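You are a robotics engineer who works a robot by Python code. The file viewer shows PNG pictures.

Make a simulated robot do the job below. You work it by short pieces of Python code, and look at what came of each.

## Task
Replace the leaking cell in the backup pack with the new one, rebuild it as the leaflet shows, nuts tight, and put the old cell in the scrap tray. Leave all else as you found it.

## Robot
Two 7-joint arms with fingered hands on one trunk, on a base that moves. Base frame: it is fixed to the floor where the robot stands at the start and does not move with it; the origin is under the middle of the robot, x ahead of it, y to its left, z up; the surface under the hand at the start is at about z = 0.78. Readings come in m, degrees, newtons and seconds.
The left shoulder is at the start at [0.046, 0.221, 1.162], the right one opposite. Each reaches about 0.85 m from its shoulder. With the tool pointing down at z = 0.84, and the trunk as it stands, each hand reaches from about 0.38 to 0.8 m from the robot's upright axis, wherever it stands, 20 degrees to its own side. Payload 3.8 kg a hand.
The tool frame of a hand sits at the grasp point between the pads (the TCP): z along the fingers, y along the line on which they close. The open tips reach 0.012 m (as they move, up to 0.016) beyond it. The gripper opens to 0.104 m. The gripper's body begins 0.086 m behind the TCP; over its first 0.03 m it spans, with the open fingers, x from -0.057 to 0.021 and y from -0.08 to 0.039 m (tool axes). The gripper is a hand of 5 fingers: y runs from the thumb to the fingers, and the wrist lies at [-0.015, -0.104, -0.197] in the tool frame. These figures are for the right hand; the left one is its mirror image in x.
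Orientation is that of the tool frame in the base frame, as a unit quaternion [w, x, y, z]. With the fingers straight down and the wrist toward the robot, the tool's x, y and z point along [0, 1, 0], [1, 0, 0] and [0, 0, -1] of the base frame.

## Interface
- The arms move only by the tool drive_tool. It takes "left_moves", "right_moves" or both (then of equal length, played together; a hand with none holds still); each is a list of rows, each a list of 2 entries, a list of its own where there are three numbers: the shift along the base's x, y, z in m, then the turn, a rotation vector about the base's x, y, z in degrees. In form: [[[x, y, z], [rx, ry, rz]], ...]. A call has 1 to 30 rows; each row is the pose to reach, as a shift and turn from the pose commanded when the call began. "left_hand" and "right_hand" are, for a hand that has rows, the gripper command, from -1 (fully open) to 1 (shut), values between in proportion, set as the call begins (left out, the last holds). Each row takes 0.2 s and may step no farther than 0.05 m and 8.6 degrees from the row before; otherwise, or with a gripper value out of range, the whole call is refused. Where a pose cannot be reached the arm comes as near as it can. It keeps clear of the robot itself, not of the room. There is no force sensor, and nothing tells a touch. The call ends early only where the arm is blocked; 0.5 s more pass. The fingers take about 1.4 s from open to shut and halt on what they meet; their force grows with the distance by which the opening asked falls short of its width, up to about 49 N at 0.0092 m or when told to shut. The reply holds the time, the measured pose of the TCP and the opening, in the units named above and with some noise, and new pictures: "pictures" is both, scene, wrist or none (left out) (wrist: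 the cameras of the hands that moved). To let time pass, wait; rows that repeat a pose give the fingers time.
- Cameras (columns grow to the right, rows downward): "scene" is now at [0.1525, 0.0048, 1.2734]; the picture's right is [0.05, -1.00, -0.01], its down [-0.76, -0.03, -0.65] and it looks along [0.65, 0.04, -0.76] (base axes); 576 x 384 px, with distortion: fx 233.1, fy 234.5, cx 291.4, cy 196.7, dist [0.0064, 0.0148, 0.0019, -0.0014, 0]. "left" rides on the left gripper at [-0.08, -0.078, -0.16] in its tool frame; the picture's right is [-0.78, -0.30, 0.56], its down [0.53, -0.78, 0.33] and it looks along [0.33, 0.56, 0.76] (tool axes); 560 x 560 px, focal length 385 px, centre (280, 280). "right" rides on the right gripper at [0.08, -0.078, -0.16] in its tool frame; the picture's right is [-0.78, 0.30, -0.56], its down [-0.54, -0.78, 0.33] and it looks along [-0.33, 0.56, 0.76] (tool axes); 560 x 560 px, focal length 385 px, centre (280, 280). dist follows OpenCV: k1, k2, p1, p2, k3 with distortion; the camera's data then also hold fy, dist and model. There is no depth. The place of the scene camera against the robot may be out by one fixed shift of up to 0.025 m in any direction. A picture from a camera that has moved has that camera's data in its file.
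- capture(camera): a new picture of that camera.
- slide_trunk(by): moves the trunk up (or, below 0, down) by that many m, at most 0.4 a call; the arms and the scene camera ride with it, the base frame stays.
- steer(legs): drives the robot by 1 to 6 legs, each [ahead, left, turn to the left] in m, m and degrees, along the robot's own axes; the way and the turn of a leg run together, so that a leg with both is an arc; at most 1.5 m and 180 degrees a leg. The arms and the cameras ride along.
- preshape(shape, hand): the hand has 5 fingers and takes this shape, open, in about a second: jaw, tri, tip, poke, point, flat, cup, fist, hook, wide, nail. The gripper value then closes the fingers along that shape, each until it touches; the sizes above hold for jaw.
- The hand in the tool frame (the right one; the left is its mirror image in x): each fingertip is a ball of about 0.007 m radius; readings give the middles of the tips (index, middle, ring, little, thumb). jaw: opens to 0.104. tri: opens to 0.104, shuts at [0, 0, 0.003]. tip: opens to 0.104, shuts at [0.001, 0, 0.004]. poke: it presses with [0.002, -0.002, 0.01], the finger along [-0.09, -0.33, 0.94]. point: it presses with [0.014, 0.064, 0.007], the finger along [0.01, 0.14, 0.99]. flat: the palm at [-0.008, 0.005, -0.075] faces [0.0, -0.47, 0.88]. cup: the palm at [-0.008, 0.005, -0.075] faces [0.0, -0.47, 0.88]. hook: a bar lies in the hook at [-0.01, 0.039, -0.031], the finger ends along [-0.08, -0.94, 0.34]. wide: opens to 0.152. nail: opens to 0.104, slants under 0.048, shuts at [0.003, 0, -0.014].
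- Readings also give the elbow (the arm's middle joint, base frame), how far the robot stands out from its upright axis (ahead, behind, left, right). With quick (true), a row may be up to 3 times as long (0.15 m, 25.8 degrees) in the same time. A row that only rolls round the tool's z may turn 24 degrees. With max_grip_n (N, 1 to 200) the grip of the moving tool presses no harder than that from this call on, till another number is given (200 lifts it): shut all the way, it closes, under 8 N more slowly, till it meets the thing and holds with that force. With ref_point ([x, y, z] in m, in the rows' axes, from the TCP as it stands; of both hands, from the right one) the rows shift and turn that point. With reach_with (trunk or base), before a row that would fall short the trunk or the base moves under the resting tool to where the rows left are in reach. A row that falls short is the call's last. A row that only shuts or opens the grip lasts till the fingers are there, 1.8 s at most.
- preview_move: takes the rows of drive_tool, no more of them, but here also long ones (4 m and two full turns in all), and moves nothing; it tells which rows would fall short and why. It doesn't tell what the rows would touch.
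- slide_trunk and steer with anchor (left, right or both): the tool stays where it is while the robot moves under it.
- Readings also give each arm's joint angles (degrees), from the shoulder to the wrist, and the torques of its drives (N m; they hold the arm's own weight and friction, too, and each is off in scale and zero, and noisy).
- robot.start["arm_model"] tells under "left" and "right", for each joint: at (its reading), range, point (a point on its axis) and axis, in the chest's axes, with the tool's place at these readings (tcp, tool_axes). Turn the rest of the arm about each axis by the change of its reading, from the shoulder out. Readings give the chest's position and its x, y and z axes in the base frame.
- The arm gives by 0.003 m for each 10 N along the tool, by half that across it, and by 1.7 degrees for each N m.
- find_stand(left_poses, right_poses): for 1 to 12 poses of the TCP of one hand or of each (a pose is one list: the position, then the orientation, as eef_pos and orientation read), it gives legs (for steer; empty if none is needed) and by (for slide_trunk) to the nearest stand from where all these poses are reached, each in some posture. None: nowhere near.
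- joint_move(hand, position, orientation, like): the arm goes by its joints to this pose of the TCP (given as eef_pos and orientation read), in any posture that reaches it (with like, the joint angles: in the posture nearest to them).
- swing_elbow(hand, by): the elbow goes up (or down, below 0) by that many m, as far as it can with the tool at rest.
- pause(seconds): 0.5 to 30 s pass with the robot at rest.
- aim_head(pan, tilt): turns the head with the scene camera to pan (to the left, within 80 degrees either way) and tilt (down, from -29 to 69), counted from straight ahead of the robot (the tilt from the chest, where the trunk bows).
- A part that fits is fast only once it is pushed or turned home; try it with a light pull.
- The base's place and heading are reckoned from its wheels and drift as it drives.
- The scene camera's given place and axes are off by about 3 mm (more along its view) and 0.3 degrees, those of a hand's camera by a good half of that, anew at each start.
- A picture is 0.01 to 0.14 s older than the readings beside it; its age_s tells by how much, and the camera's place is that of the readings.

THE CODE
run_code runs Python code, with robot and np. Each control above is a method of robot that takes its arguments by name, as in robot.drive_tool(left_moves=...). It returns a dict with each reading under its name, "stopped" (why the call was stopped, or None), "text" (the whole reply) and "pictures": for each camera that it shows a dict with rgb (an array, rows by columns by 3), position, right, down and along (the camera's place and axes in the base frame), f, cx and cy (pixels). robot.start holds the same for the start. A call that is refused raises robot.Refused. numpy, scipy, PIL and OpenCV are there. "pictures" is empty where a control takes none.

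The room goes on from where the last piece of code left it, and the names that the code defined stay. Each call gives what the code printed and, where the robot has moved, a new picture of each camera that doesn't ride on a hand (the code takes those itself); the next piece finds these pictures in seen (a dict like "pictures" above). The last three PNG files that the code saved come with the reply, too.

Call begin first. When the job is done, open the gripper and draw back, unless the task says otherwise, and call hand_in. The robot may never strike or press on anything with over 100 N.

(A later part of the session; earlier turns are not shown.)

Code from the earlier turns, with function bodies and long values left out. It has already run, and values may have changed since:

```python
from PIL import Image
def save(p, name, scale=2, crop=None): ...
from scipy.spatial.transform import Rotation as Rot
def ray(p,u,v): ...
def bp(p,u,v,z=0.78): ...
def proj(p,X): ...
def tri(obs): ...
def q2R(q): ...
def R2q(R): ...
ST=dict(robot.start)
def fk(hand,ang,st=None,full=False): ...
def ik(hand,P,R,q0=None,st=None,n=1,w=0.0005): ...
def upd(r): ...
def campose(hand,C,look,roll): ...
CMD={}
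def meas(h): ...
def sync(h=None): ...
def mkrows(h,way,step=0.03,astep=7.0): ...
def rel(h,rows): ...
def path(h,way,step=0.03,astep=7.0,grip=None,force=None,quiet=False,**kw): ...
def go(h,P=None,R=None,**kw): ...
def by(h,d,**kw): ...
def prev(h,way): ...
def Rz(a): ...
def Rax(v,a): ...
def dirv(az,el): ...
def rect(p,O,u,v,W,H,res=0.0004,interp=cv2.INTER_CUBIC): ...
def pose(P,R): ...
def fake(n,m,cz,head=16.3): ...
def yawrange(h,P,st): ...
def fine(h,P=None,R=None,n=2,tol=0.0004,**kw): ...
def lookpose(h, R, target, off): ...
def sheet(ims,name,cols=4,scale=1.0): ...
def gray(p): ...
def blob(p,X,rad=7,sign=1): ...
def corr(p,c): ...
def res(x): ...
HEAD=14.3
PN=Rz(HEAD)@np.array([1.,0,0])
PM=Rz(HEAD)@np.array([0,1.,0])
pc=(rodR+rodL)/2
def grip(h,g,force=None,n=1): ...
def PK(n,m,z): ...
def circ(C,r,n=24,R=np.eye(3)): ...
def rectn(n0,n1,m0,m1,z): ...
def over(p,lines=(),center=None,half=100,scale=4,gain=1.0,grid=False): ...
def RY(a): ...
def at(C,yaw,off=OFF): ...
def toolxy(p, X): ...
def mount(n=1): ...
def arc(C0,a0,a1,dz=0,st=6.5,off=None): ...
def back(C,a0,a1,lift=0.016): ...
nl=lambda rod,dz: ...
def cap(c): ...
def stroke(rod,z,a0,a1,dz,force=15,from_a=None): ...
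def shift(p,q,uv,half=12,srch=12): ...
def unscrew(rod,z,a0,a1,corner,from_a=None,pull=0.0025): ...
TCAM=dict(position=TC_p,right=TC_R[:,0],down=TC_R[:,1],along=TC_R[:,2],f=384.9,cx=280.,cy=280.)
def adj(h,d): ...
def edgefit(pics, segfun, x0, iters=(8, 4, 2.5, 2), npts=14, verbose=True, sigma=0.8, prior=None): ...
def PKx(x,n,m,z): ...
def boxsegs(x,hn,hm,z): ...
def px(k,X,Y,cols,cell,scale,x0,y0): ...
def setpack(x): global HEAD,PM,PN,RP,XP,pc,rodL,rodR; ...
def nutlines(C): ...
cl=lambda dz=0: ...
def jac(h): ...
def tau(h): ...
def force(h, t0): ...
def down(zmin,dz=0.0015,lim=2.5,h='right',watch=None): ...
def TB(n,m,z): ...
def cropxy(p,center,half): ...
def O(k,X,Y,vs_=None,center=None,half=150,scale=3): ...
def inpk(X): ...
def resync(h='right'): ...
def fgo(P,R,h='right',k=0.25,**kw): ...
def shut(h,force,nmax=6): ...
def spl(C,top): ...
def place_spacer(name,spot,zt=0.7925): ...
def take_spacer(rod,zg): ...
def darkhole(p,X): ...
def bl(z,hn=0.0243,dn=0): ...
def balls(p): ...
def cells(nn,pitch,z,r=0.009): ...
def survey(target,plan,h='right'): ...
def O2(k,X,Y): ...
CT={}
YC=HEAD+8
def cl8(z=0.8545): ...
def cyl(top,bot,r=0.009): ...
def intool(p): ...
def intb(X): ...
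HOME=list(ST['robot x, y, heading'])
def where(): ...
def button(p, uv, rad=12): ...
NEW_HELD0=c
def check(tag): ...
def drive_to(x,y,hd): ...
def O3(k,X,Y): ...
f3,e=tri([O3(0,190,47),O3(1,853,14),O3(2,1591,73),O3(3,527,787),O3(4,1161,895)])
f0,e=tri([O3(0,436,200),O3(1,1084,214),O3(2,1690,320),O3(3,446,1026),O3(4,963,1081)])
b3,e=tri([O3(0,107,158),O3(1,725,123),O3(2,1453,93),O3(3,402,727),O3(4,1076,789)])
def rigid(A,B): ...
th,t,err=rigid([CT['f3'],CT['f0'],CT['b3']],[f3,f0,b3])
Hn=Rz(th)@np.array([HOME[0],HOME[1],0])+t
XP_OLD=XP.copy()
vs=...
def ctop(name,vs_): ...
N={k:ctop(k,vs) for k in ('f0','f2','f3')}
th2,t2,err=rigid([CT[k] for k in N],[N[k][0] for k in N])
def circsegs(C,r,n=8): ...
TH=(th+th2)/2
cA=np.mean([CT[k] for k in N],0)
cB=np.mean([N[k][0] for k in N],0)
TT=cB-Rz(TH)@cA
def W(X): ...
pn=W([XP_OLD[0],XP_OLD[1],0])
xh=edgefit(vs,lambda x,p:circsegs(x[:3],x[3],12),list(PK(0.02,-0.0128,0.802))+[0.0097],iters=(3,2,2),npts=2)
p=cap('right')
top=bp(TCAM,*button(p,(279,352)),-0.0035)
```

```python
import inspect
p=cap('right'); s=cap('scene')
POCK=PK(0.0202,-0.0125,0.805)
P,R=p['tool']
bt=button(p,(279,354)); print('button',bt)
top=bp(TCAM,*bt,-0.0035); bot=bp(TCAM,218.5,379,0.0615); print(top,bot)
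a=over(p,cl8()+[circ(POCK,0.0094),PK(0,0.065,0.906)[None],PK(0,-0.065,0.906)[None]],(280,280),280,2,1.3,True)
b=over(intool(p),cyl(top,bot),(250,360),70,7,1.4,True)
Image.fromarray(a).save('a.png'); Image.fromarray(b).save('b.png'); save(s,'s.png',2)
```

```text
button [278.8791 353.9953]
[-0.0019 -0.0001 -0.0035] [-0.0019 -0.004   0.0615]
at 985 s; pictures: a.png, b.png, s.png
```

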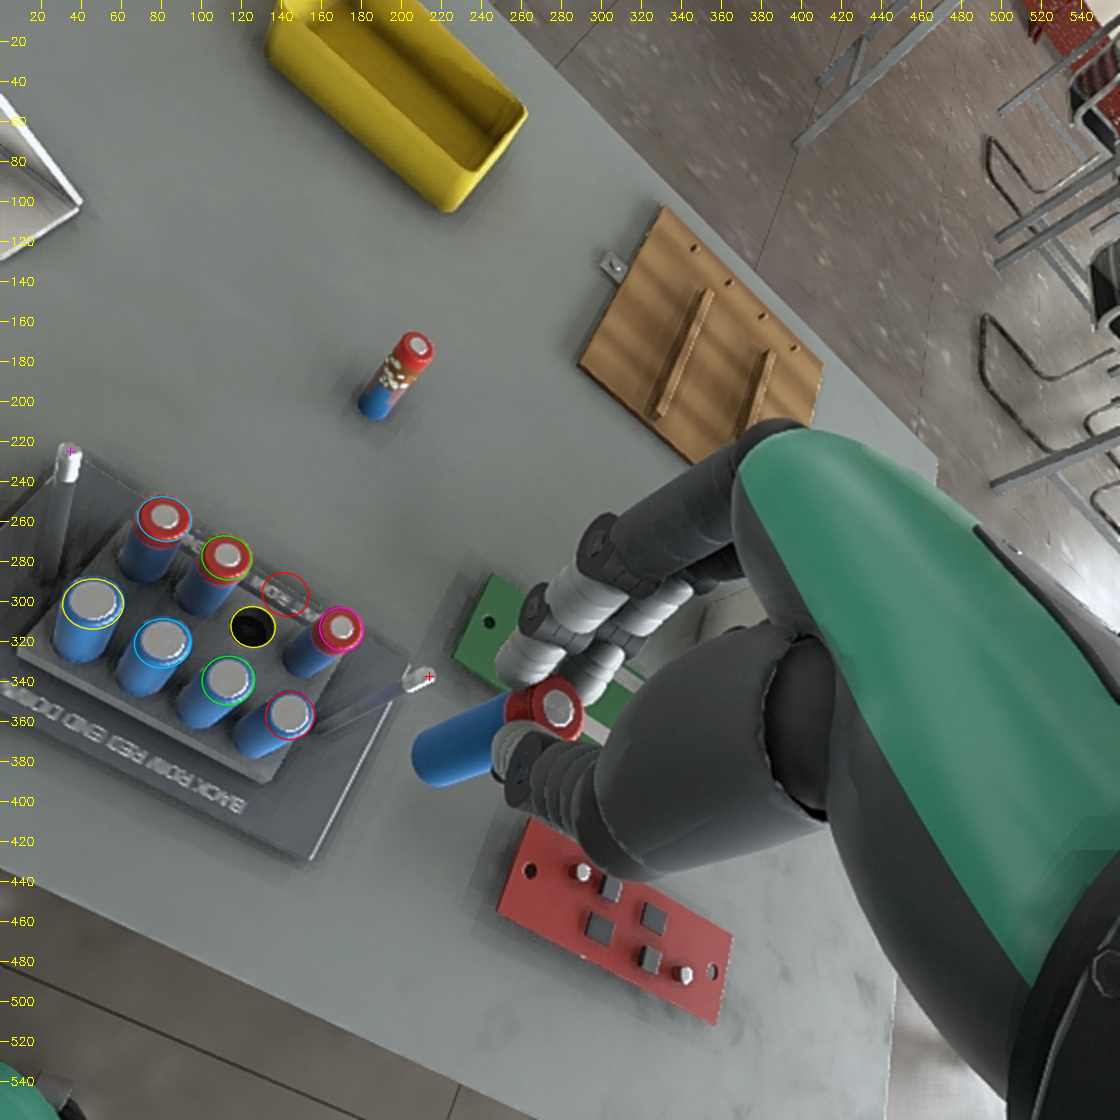

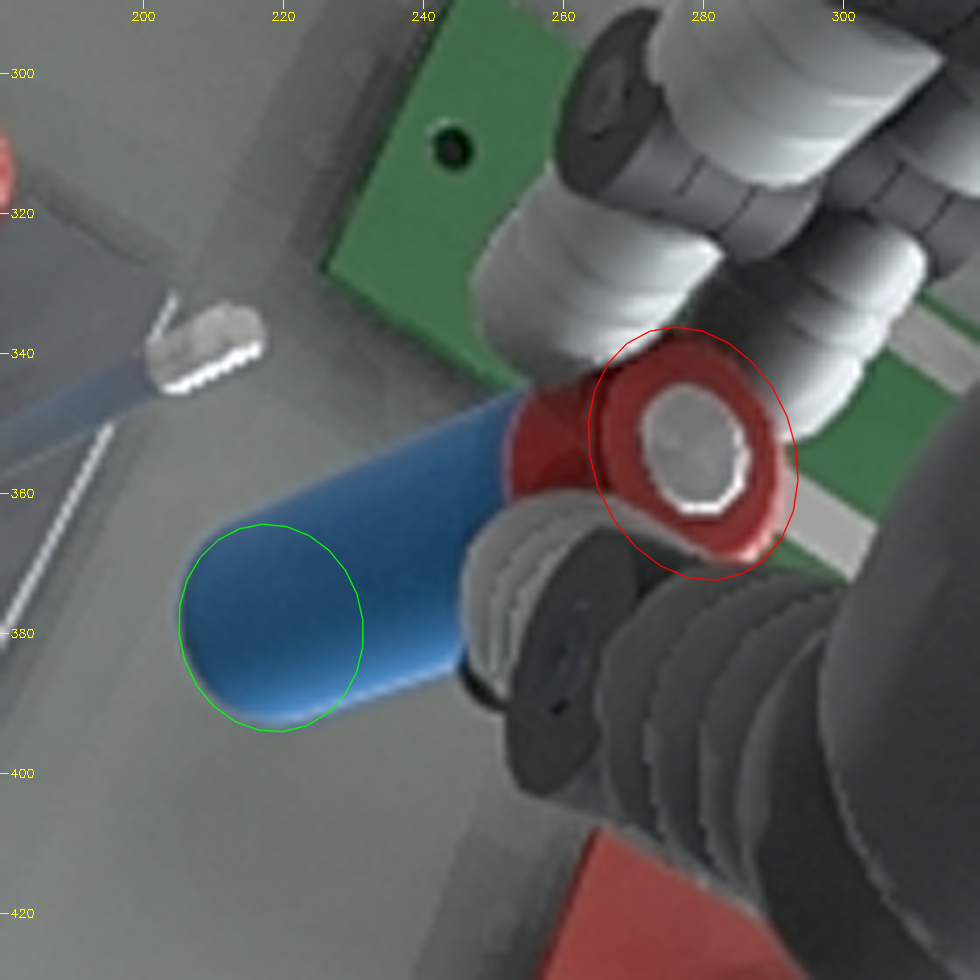

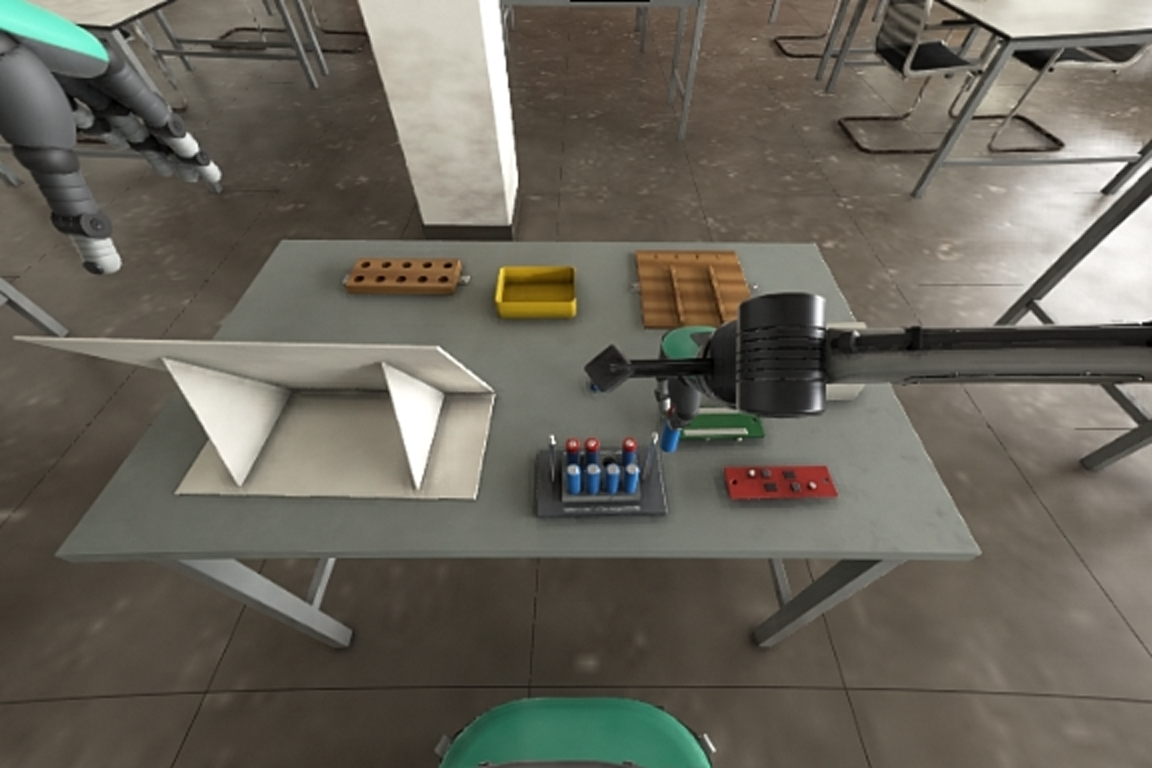

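```python
bot=bp(TCAM,218.5,378.5,0.0615); top=bp(TCAM,*bt,-0.0035)
ax=(bot-top)/np.linalg.norm(bot-top)
R0=RY(HEAD+8); a_=R0@ax; rv=np.cross(a_,[0,0,-1.]); RCELL=Rot.from_rotvec(rv/np.linalg.norm(rv)*np.arcsin(np.linalg.norm(rv))).as_matrix()@R0
print(ax,RCELL@ax)
def cellpose(B): return np.array(B)-RCELL@bot,RCELL
fgo(*cellpose(POCK*[1,1,0]+[0,0,0.925]))
fgo(*cellpose(POCK*[1,1,0]+[0,0,0.868]),step=0.02)
p1=cap('right'); s1=cap('scene')
def cellw(p): P,R=p['tool']; return cyl(P+R@top,P+R@bot)
a=over(p1,cl8()+[circ(POCK,0.0094)],(220,360),120,4,1.4,True)
b=over(s1,cl8()+[circ(POCK,0.0094)]+cellw(p1),POCK+[0,0,0.05],48,10,1.3,True)
sheet([a,b],'a.png',2)
```

```text
[ 0.0021 -0.0556  0.9985] [-0. -0. -1.]
right at [ 0.501  -0.0382  0.9862] err [-0.129   1.0374 -0.4092] aerr [-0.5  0.1  0.2] w 0.0089 q [88.1, 39.6, -104.8, 117.4, 38.5, -66.8, 83.1]
right at [ 0.5021 -0.0387  0.9296] err [ 0.971   0.5374 -0.0092] aerr [ 0.1 -0.   0.2] w 0.0089 q [82.1, 37.7, -108.3, 112.9, 29.8, -62.6, 87.1]
at 987 s; pictures: scene, a.png
```

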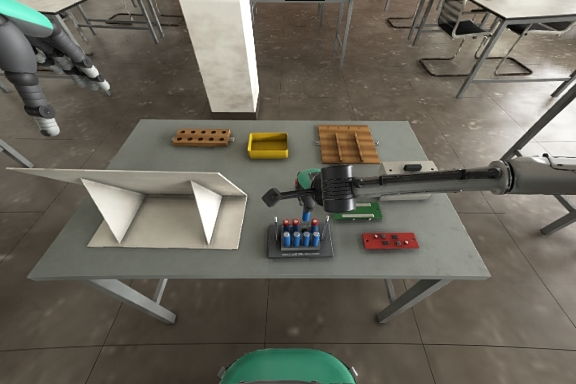

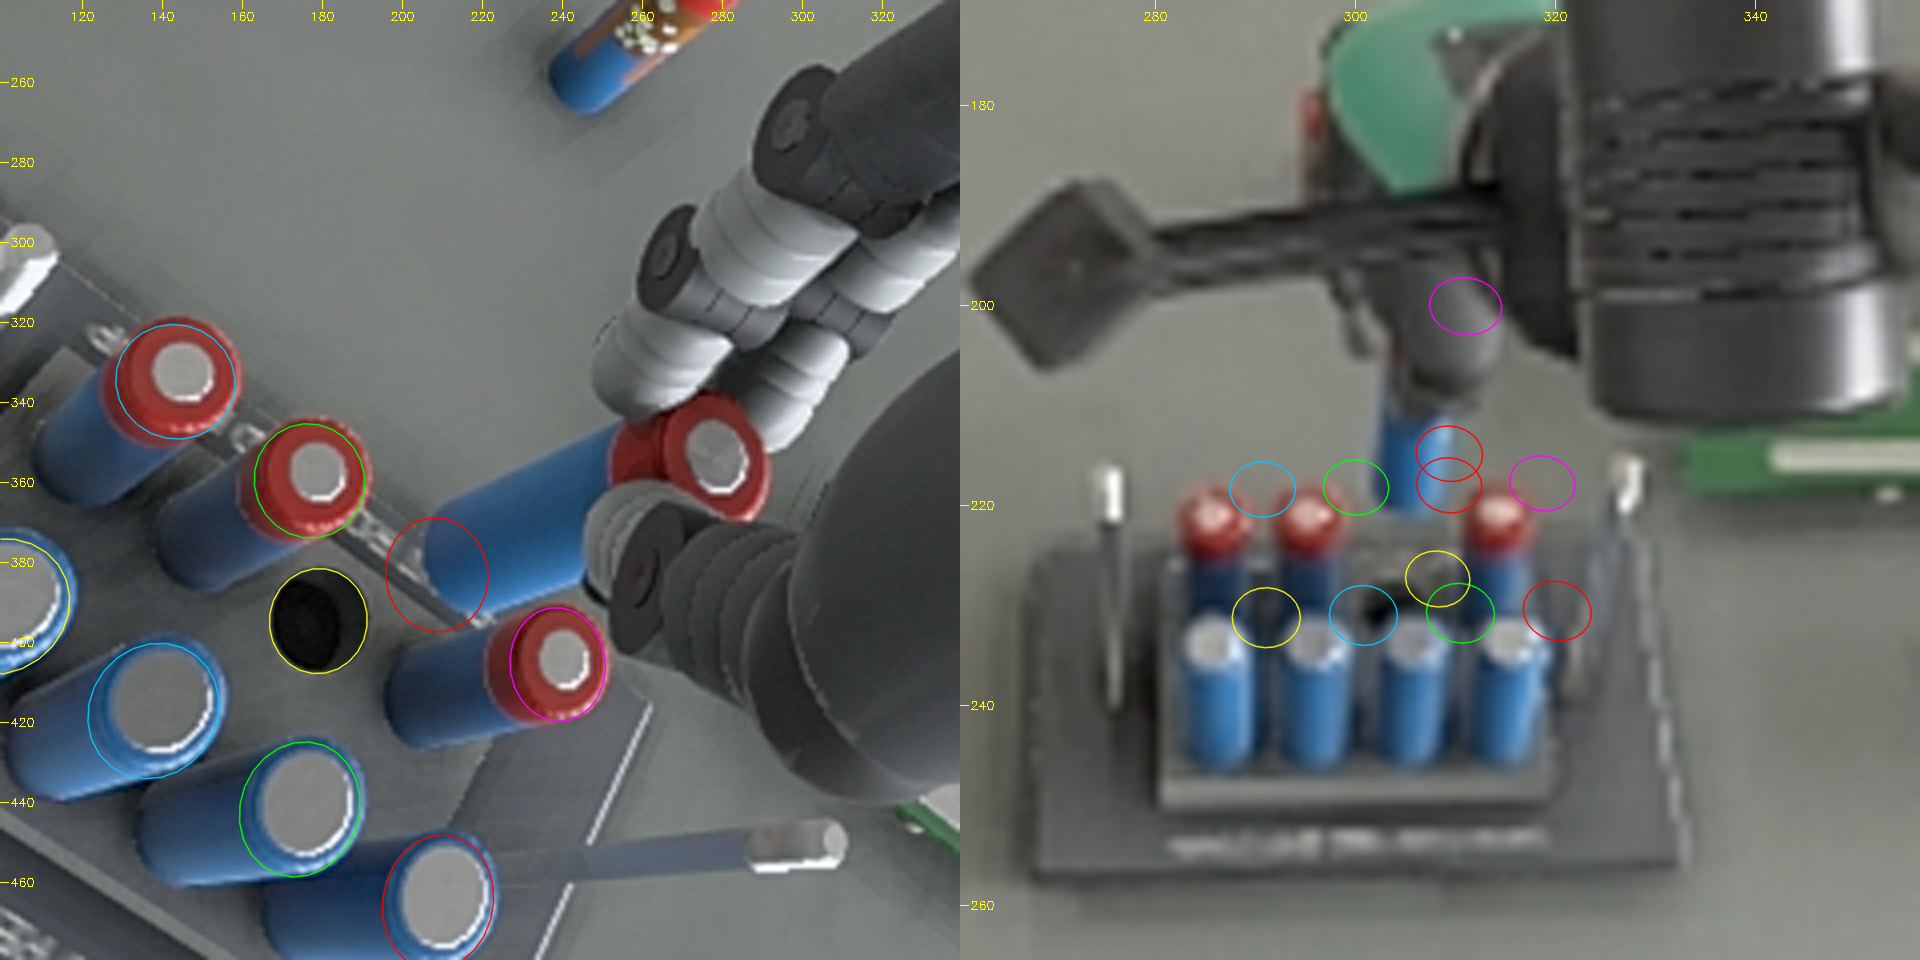

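```python
fgo(*cellpose(POCK*[1,1,0]+[0,0,0.811]),step=0.012)
p1=cap('right'); s1=cap('scene')
a=over(p1,[circ(POCK,0.0094)]+cellw(p1),(230,370),60,8,1.6,True)
b=over(s1,cl8()+[circ(POCK,0.0094)]+cellw(p1),POCK+[0,0,0.03],40,12,1.3,True)
sheet([a,b],'a.png',2); print(button(p1,(279,354)))
```

```text
right at [ 0.5021 -0.0388  0.8716] err [ 0.971   0.4374 -1.0092] aerr [ 0.1 -0.1  0.2] w 0.0094 q [76.4, 34.8, -111.0, 106.5, 22.7, -58.7, 90.8]
[278.7277 355.3192]
at 989 s; pictures: scene, a.png
```

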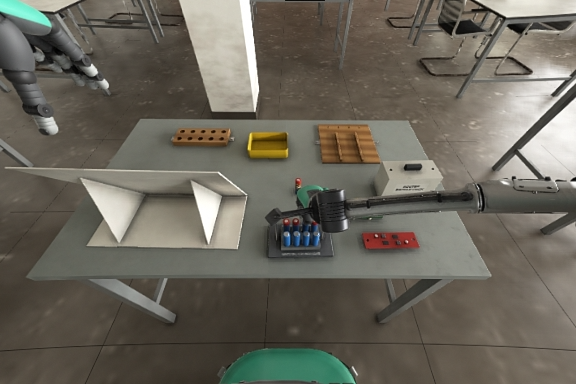

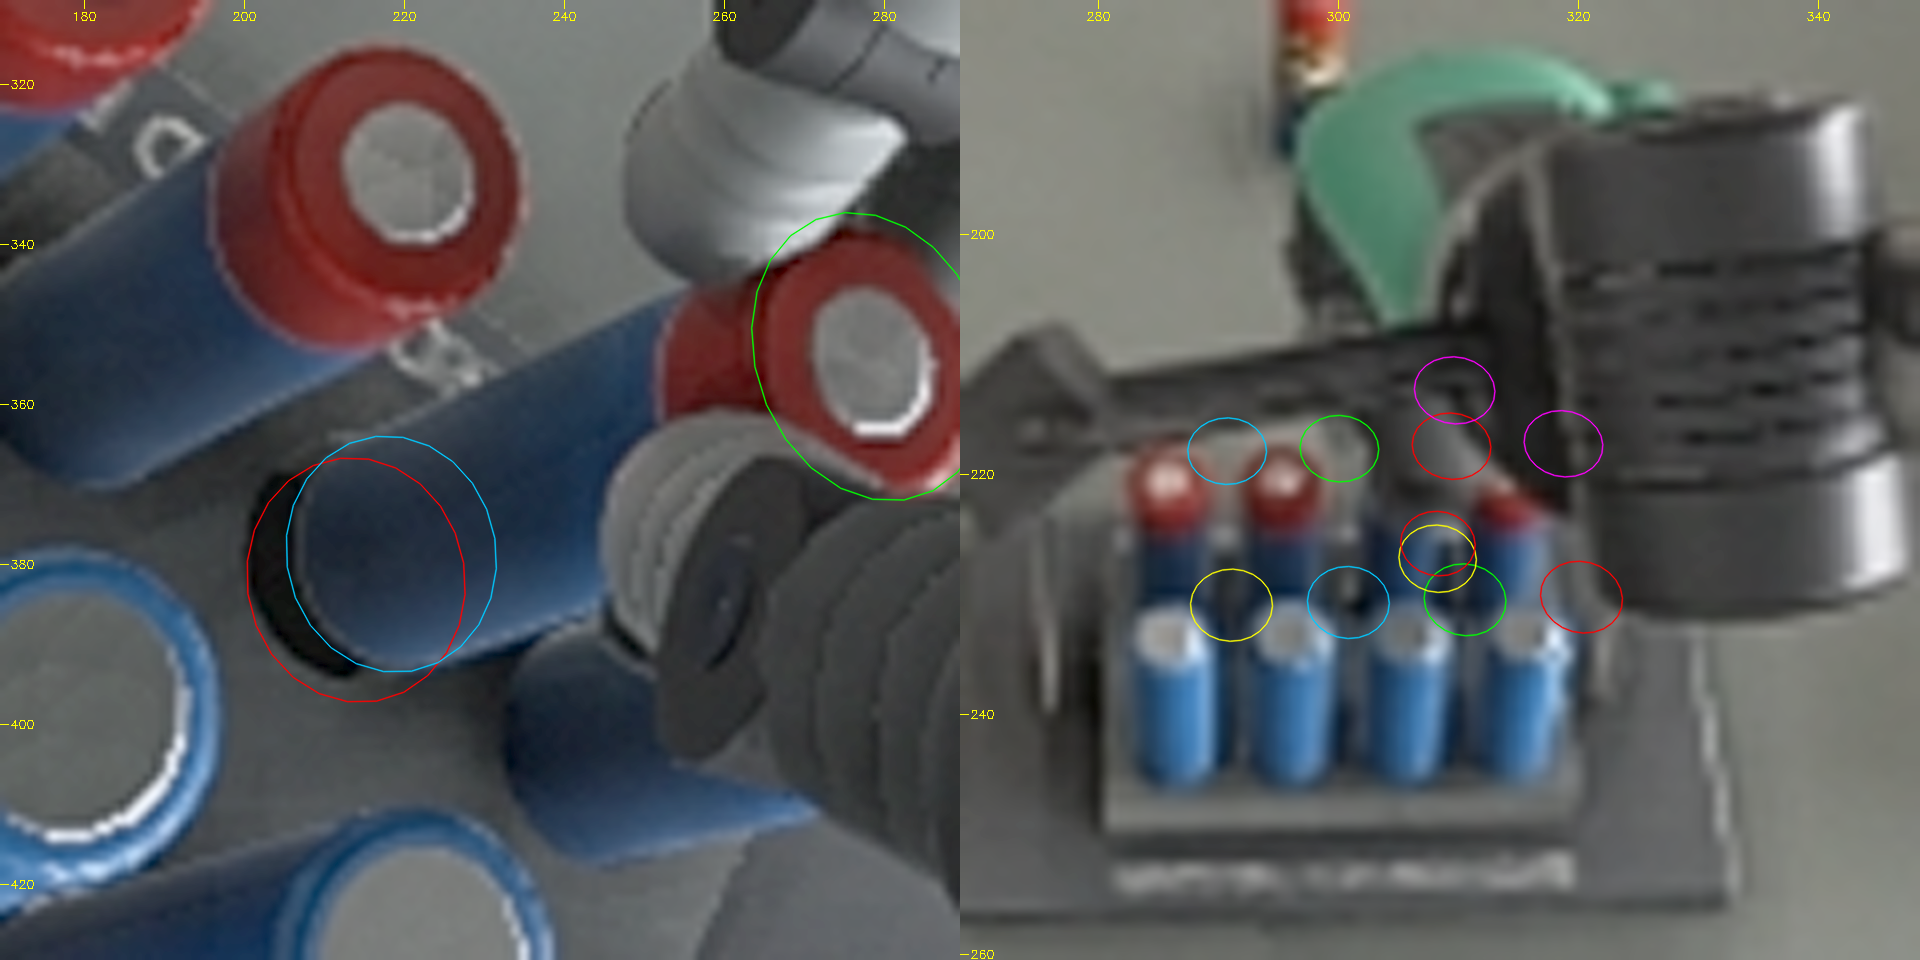

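```python
wt=[]
hit=down(0.8636,dz=0.0015,lim=2.5,watch=wt); print(hit)
sheet([over(p,[],(225,370),40,8,1.8,True) for p in wt],'a.png',3)
print([button(p,(279,354)) for p in wt]); print(ST['right_fingertips'])
```

```text
z 0.8709 meas 0.8703 F [ 0.3  0.4 -0.8]
  z 0.8694 meas 0.8691 F [ 0.6  0.5 -1. ]
  z 0.8679 meas 0.8676 F [-0.4 -0.6 -0.6]
  z 0.8664 meas 0.8676 F [ 0.3  0.3 -3.7]
True
[array([278.723 , 355.3192]), array([278.7349, 355.2419]), array([278.7617, 355.1449]), array([278.2304, 354.9677])]
[[0.0088, 0.0081, 0.0046], [-0.0077, 0.0115, 0.0044], [-0.0249, -0.0041, -0.0666], [-0.0366, -0.0041, -0.0711], [0.0009, -0.0144, 0.0031]]
at 991 s; pictures: scene, a.png
```

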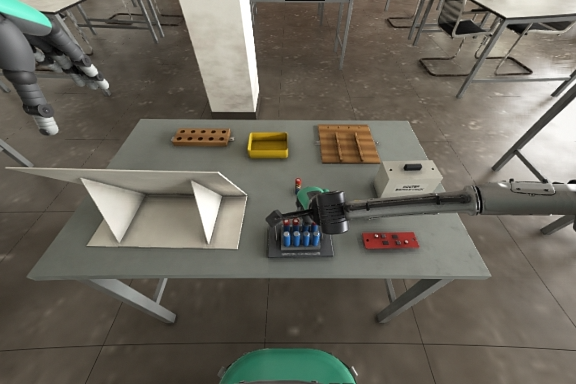

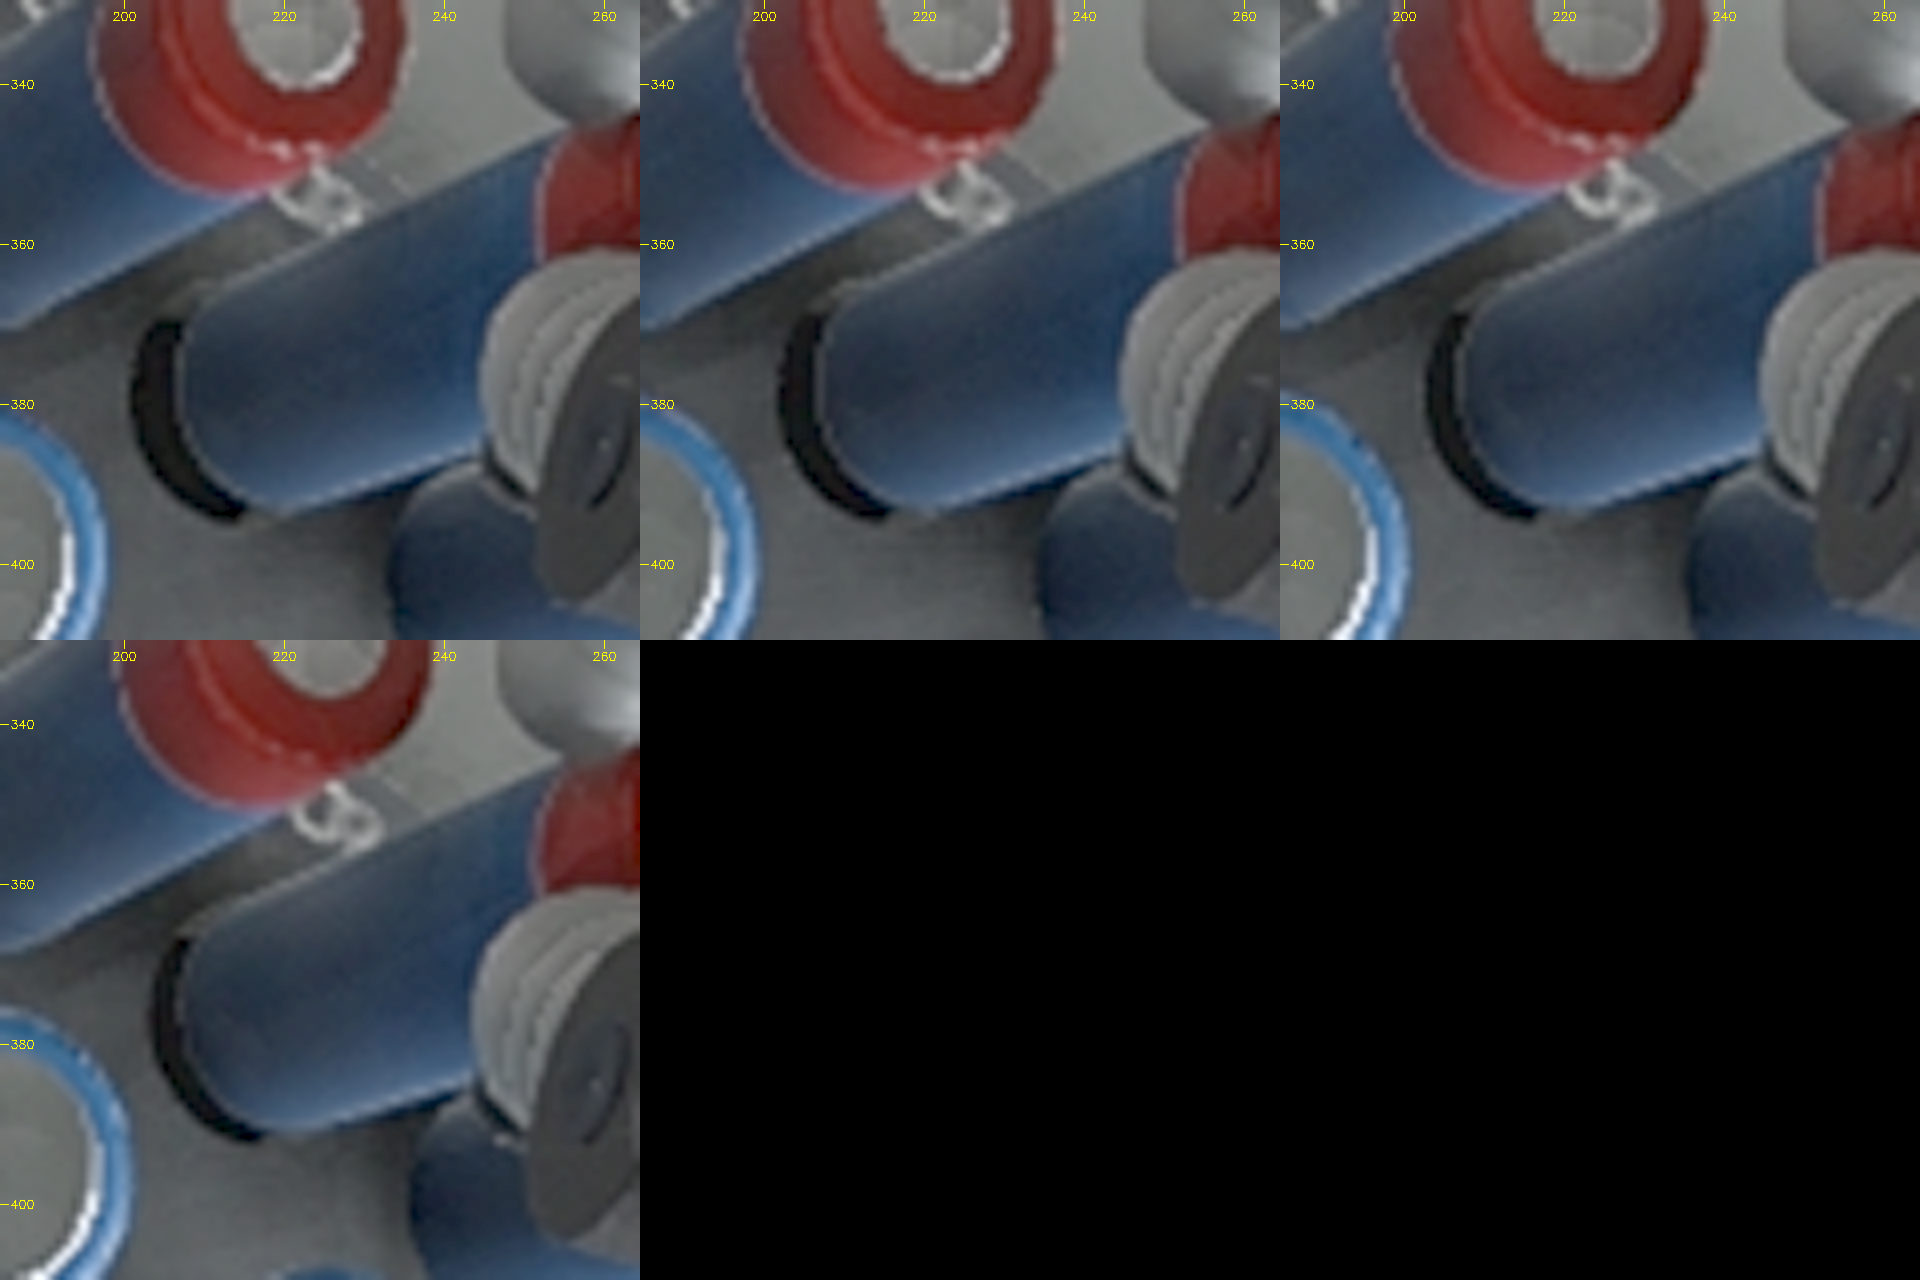

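```python
p=wt[-1]; d=bp(p,216.3,379.0,0.805)-bp(p,219,378,0.805); print(d, d@PN, d@PM)
by('right',[0,0,0.002],quiet=True); by('right',d,quiet=True)
wt=[cap('right')]
hit=down(0.8624,dz=0.0015,lim=2.5,watch=wt); print(hit)
sheet([over(p,[],(225,370),40,8,1.8,True) for p in wt],'a.png',3)
print([button(p,(279,354)) for p in wt]); print(ST['right_fingertips'])
```

```text
[-0.0019  0.0006  0.    ] -0.0015592985227030102 0.0011965209713390452
  z 0.8669 meas 0.8669 F [ 0.6  0.8 -1.3]
  z 0.8654 meas 0.8656 F [-0.1  0.1 -0.3]
  z 0.8639 meas 0.8644 F [ 0.4  0.7 -1.2]
  z 0.8624 meas 0.862 F [ 0.4  0.7 -1.3]
False
[array([277.922 , 354.9495]), array([277.9213, 354.9444]), array([277.922 , 354.9495]), array([277.922 , 354.9495]), array([277.9213, 354.9444])]
[[0.0088, 0.0081, 0.0046], [-0.0077, 0.0115, 0.0044], [-0.0249, -0.0041, -0.0666], [-0.0366, -0.0041, -0.0711], [0.0009, -0.0144, 0.0031]]
at 994 s; pictures: scene, a.png
```

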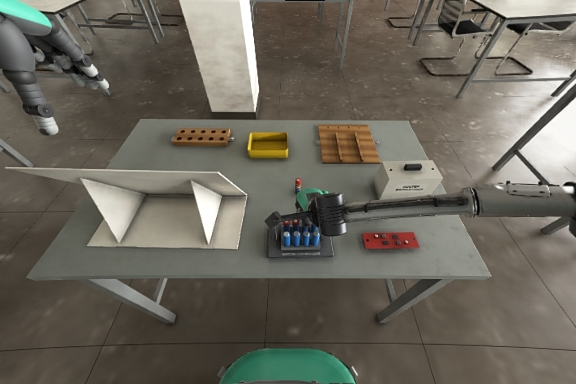

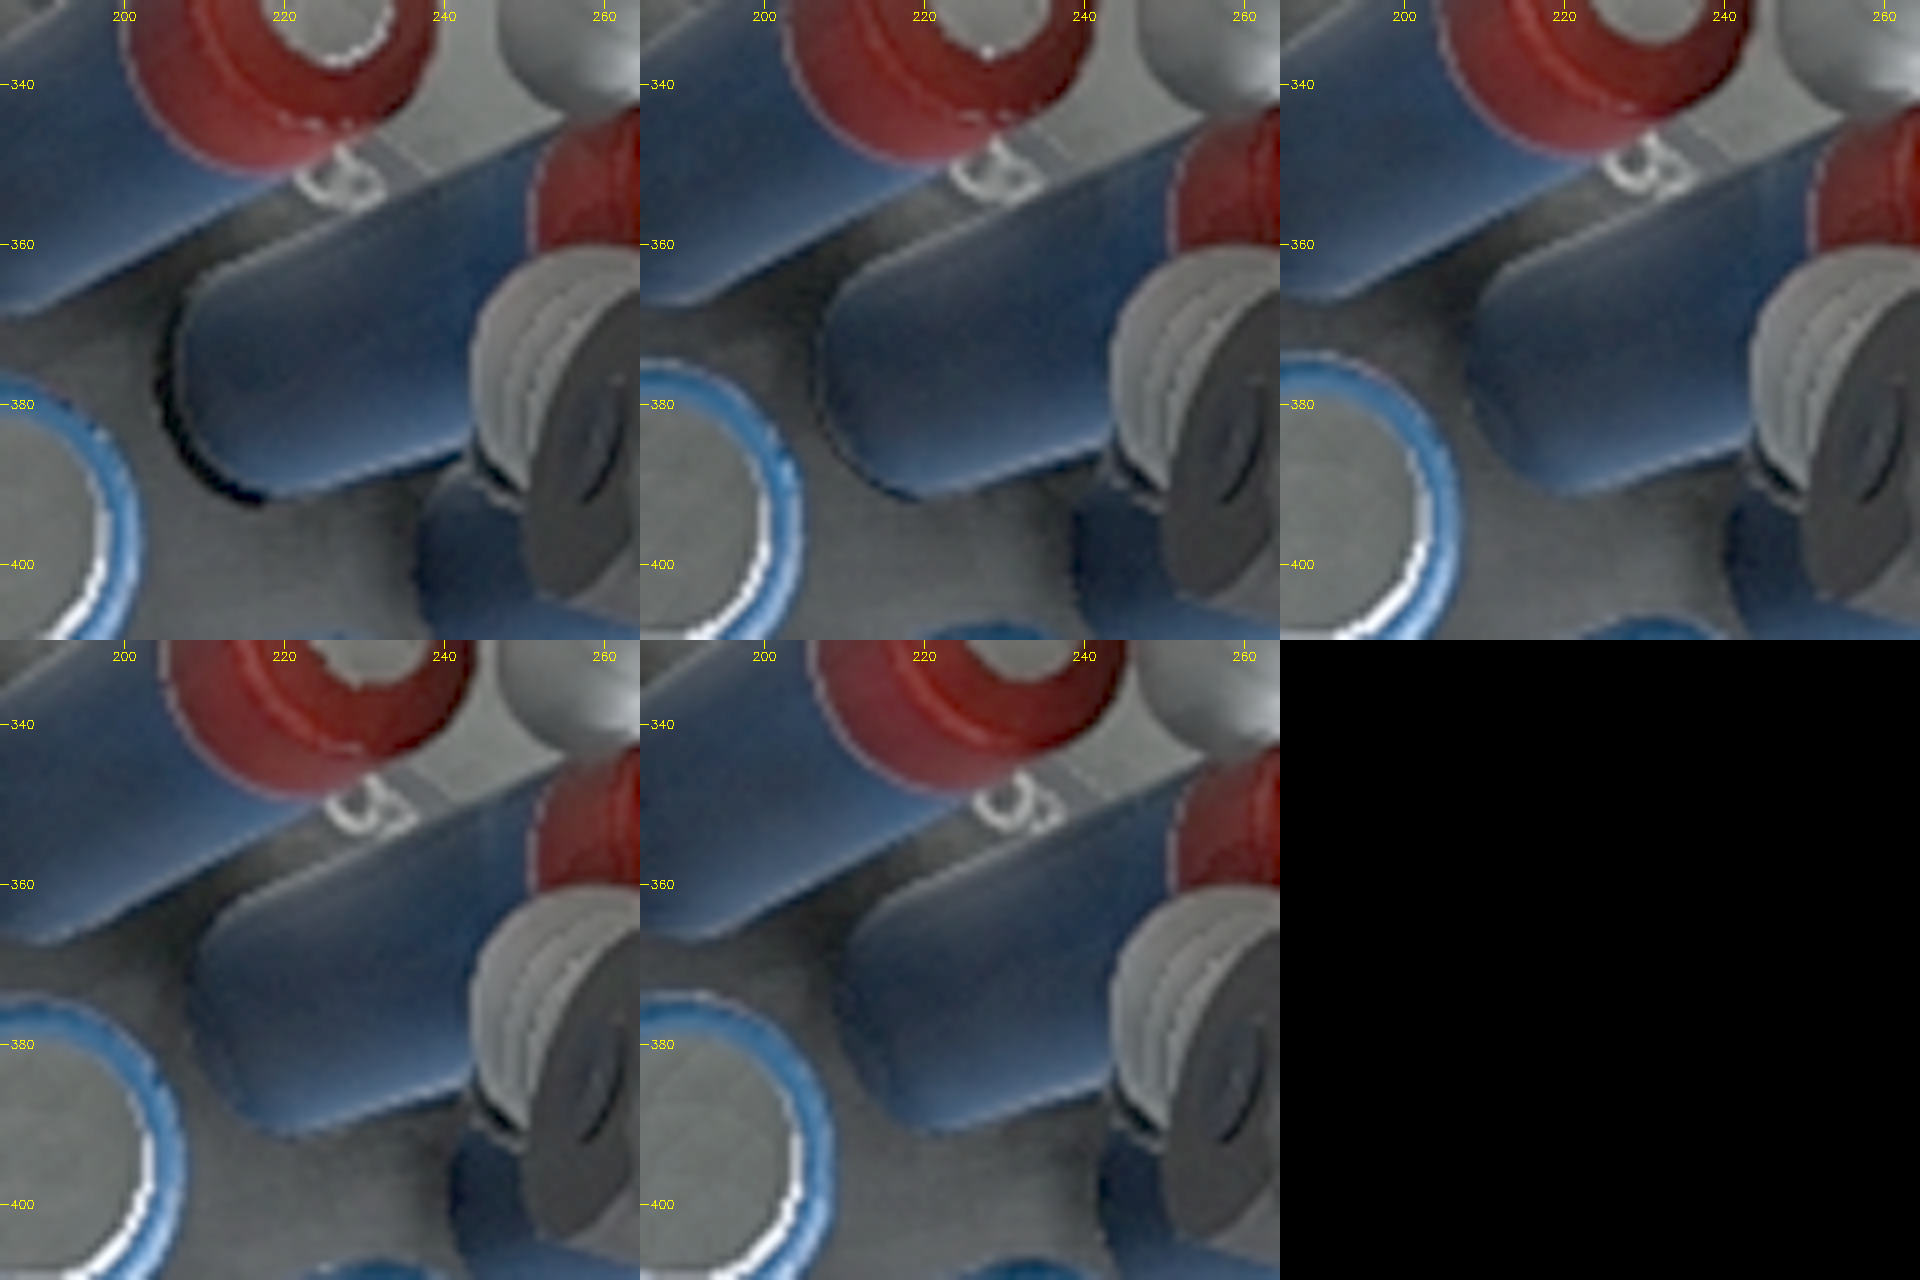

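```python
wt=[]
hit=down(0.8514,dz=0.002,lim=3.0,watch=wt); print(hit)
sheet([over(p,[],(262,355),64,5,1.5,True) for p in wt],'a.png',3)
print([button(p,(279,354)) for p in wt]); print(ST['right_fingertips'])
```

```text
z 0.8604 meas 0.8602 F [-0.7 -1.1  0.8]
  z 0.8584 meas 0.859 F [-0.1 -0.3  0.4]
  z 0.8564 meas 0.8566 F [ 0.1  0.1 -0.1]
  z 0.8544 meas 0.8544 F [-0.5 -0.7  0.9]
  z 0.8524 meas 0.8539 F [-1.1 -1.2 -1.3]
  z 0.8514 meas 0.8534 F [-1.2 -0.9 -4.2]
True
[array([277.9213, 354.9444]), array([277.8649, 354.9505]), array([278.0642, 354.5826]), array([278.0959, 354.5708]), array([278.5072, 354.3062]), array([278.5071, 354.1801])]
[[0.0088, 0.0081, 0.0046], [-0.0087, 0.013, 0.0042], [-0.0249, -0.0041, -0.0666], [-0.0366, -0.0041, -0.0711], [0.0009, -0.0124, 0.0029]]
at 997 s; pictures: scene, a.png
```

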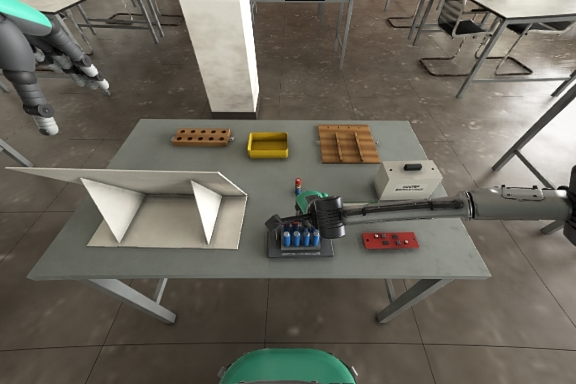

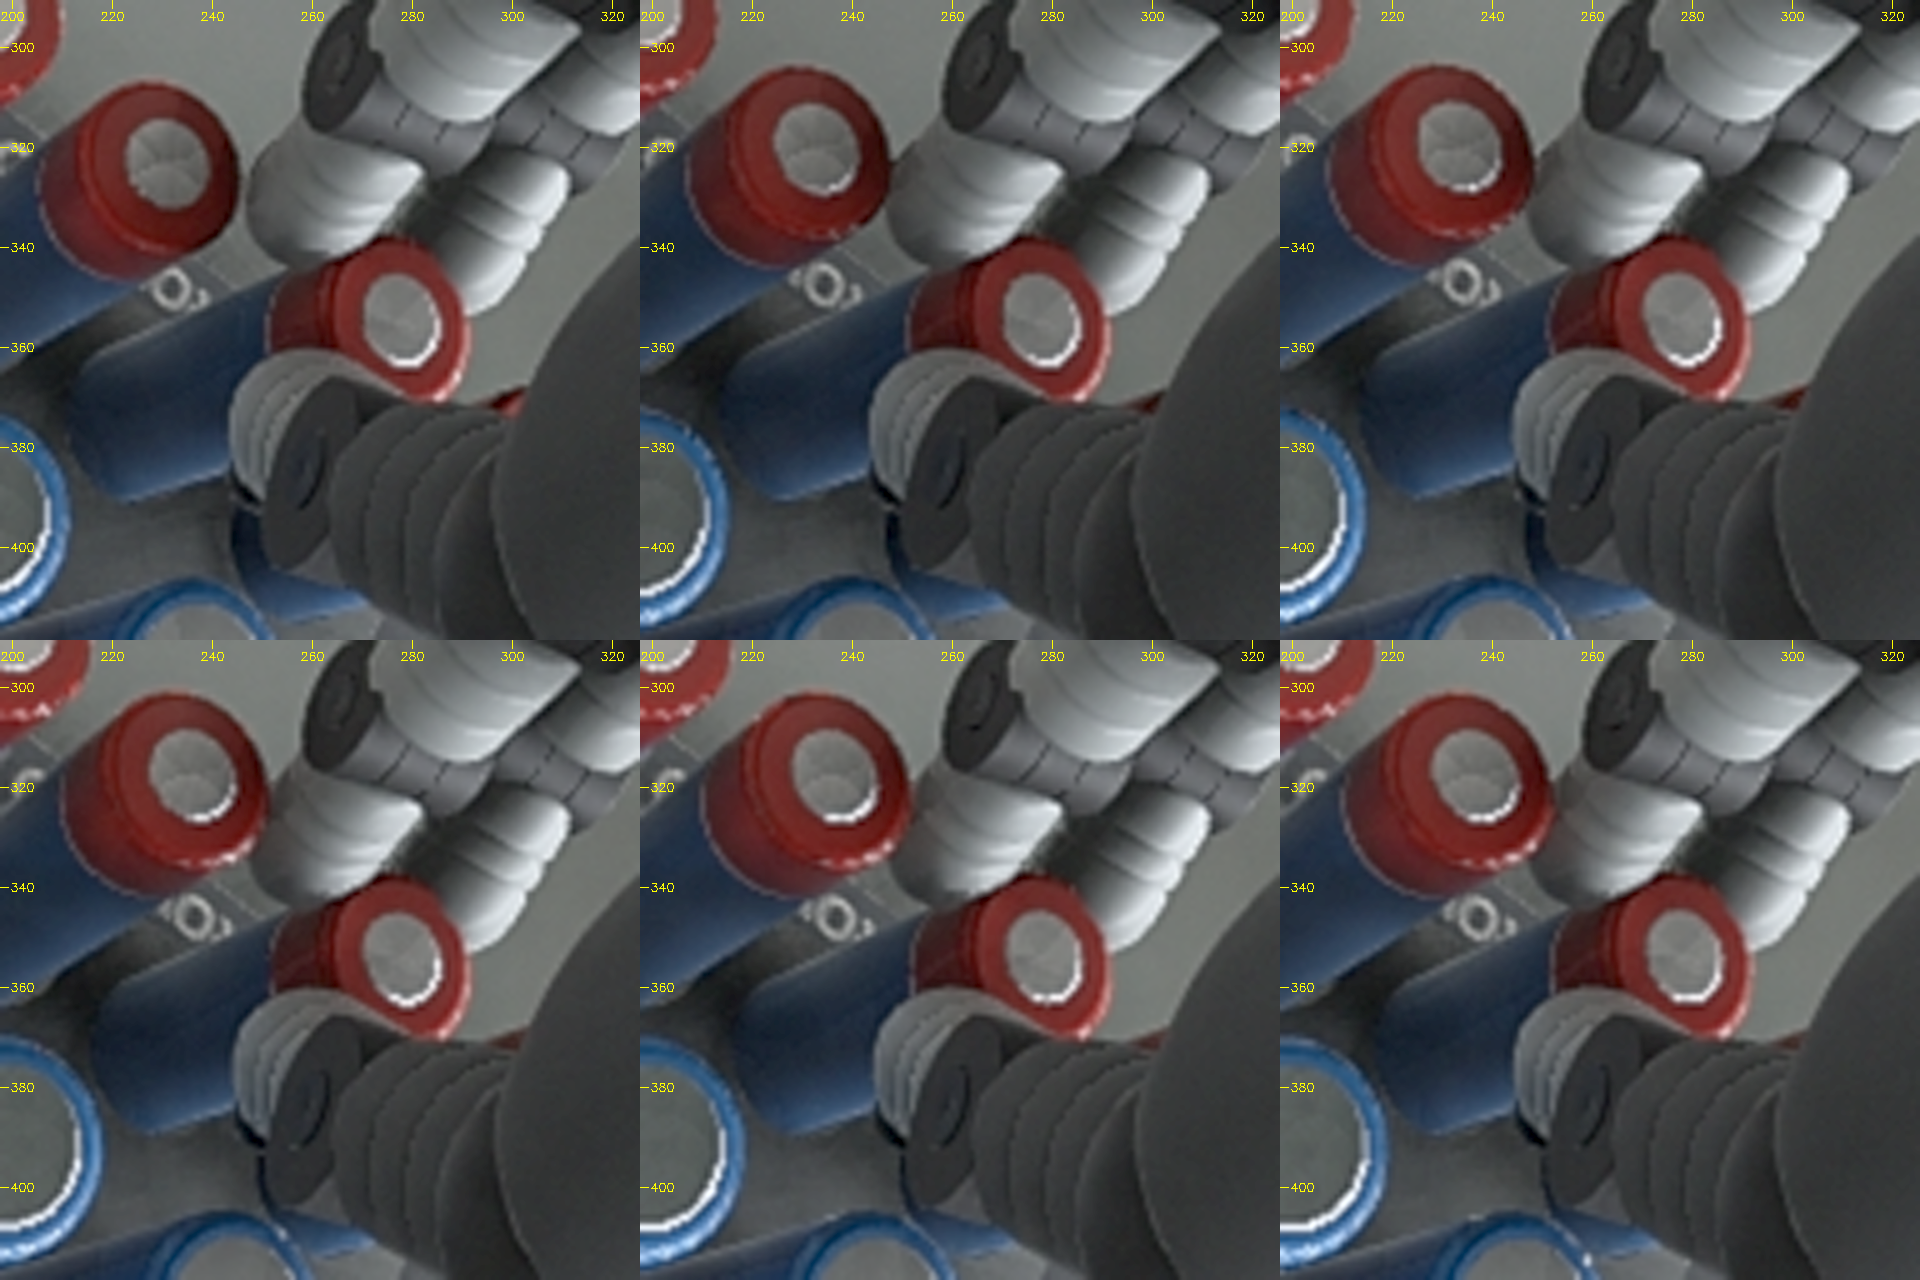

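```python
by('right',[0,0,0.002],quiet=True)
grip('right',0.55,n=3); a=cap('right'); print(ST['right_fingertips'])
by('right',[0,0,0.02],step=0.005,quiet=True); b=cap('right')
fgo(CMD['right'][0]*[1,1,0]+[0,0,0.95],RY(HEAD+8),step=0.02)
vs=survey(PK(0.02,0,0.855),[(HEAD+8,(0.02,0.03,0.085)),(HEAD+50,(0.02,0.03,0.085)),(HEAD+95,(0.02,0.03,0.085))])
sheet([over(x,[],(262,355),64,5,1.5,True) for x in (a,b)]+[over(x,cl8(),PK(0.02,0,0.85),80,4,1.4,True) for x in vs],'a.png',3)
for j in range(4):
    X=PK(0.020,(j-1.5)*0.0257,0.8555); ob=[]
    for p in vs:
        q=button(p,proj(p,X))
        if q is not None: ob.append((p,*q))
    if len(ob)>1: Y,res=tri(ob); print(j,len(ob),inpk(Y),res)
```

```text
[[0.0082, 0.0193, 0.0038], [-0.0079, 0.0182, 0.0042], [-0.0253, -0.005, -0.0559], [-0.0367, -0.0084, -0.0615], [0.0001, -0.0196, 0.0029]]
right at [ 0.4992 -0.0394  0.9511] err [-0.3141 -0.9141  1.1   ] aerr [ 0.1 -0.1 -0. ] w 0.0226 q [84.8, 37.9, -106.3, 113.3, 37.9, -64.1, 83.1]
0 3 [ 0.0205 -0.0381  0.8553] [0.001  0.0011 0.0002]
1 3 [ 0.021  -0.0117  0.8552] [0.0009 0.0011 0.0003]
2 3 [0.0209 0.0135 0.8552] [0.0009 0.0011 0.0003]
3 3 [0.0208 0.0393 0.8551] [0.0009 0.0012 0.0004]
at 1007 s; pictures: scene, a.png
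```

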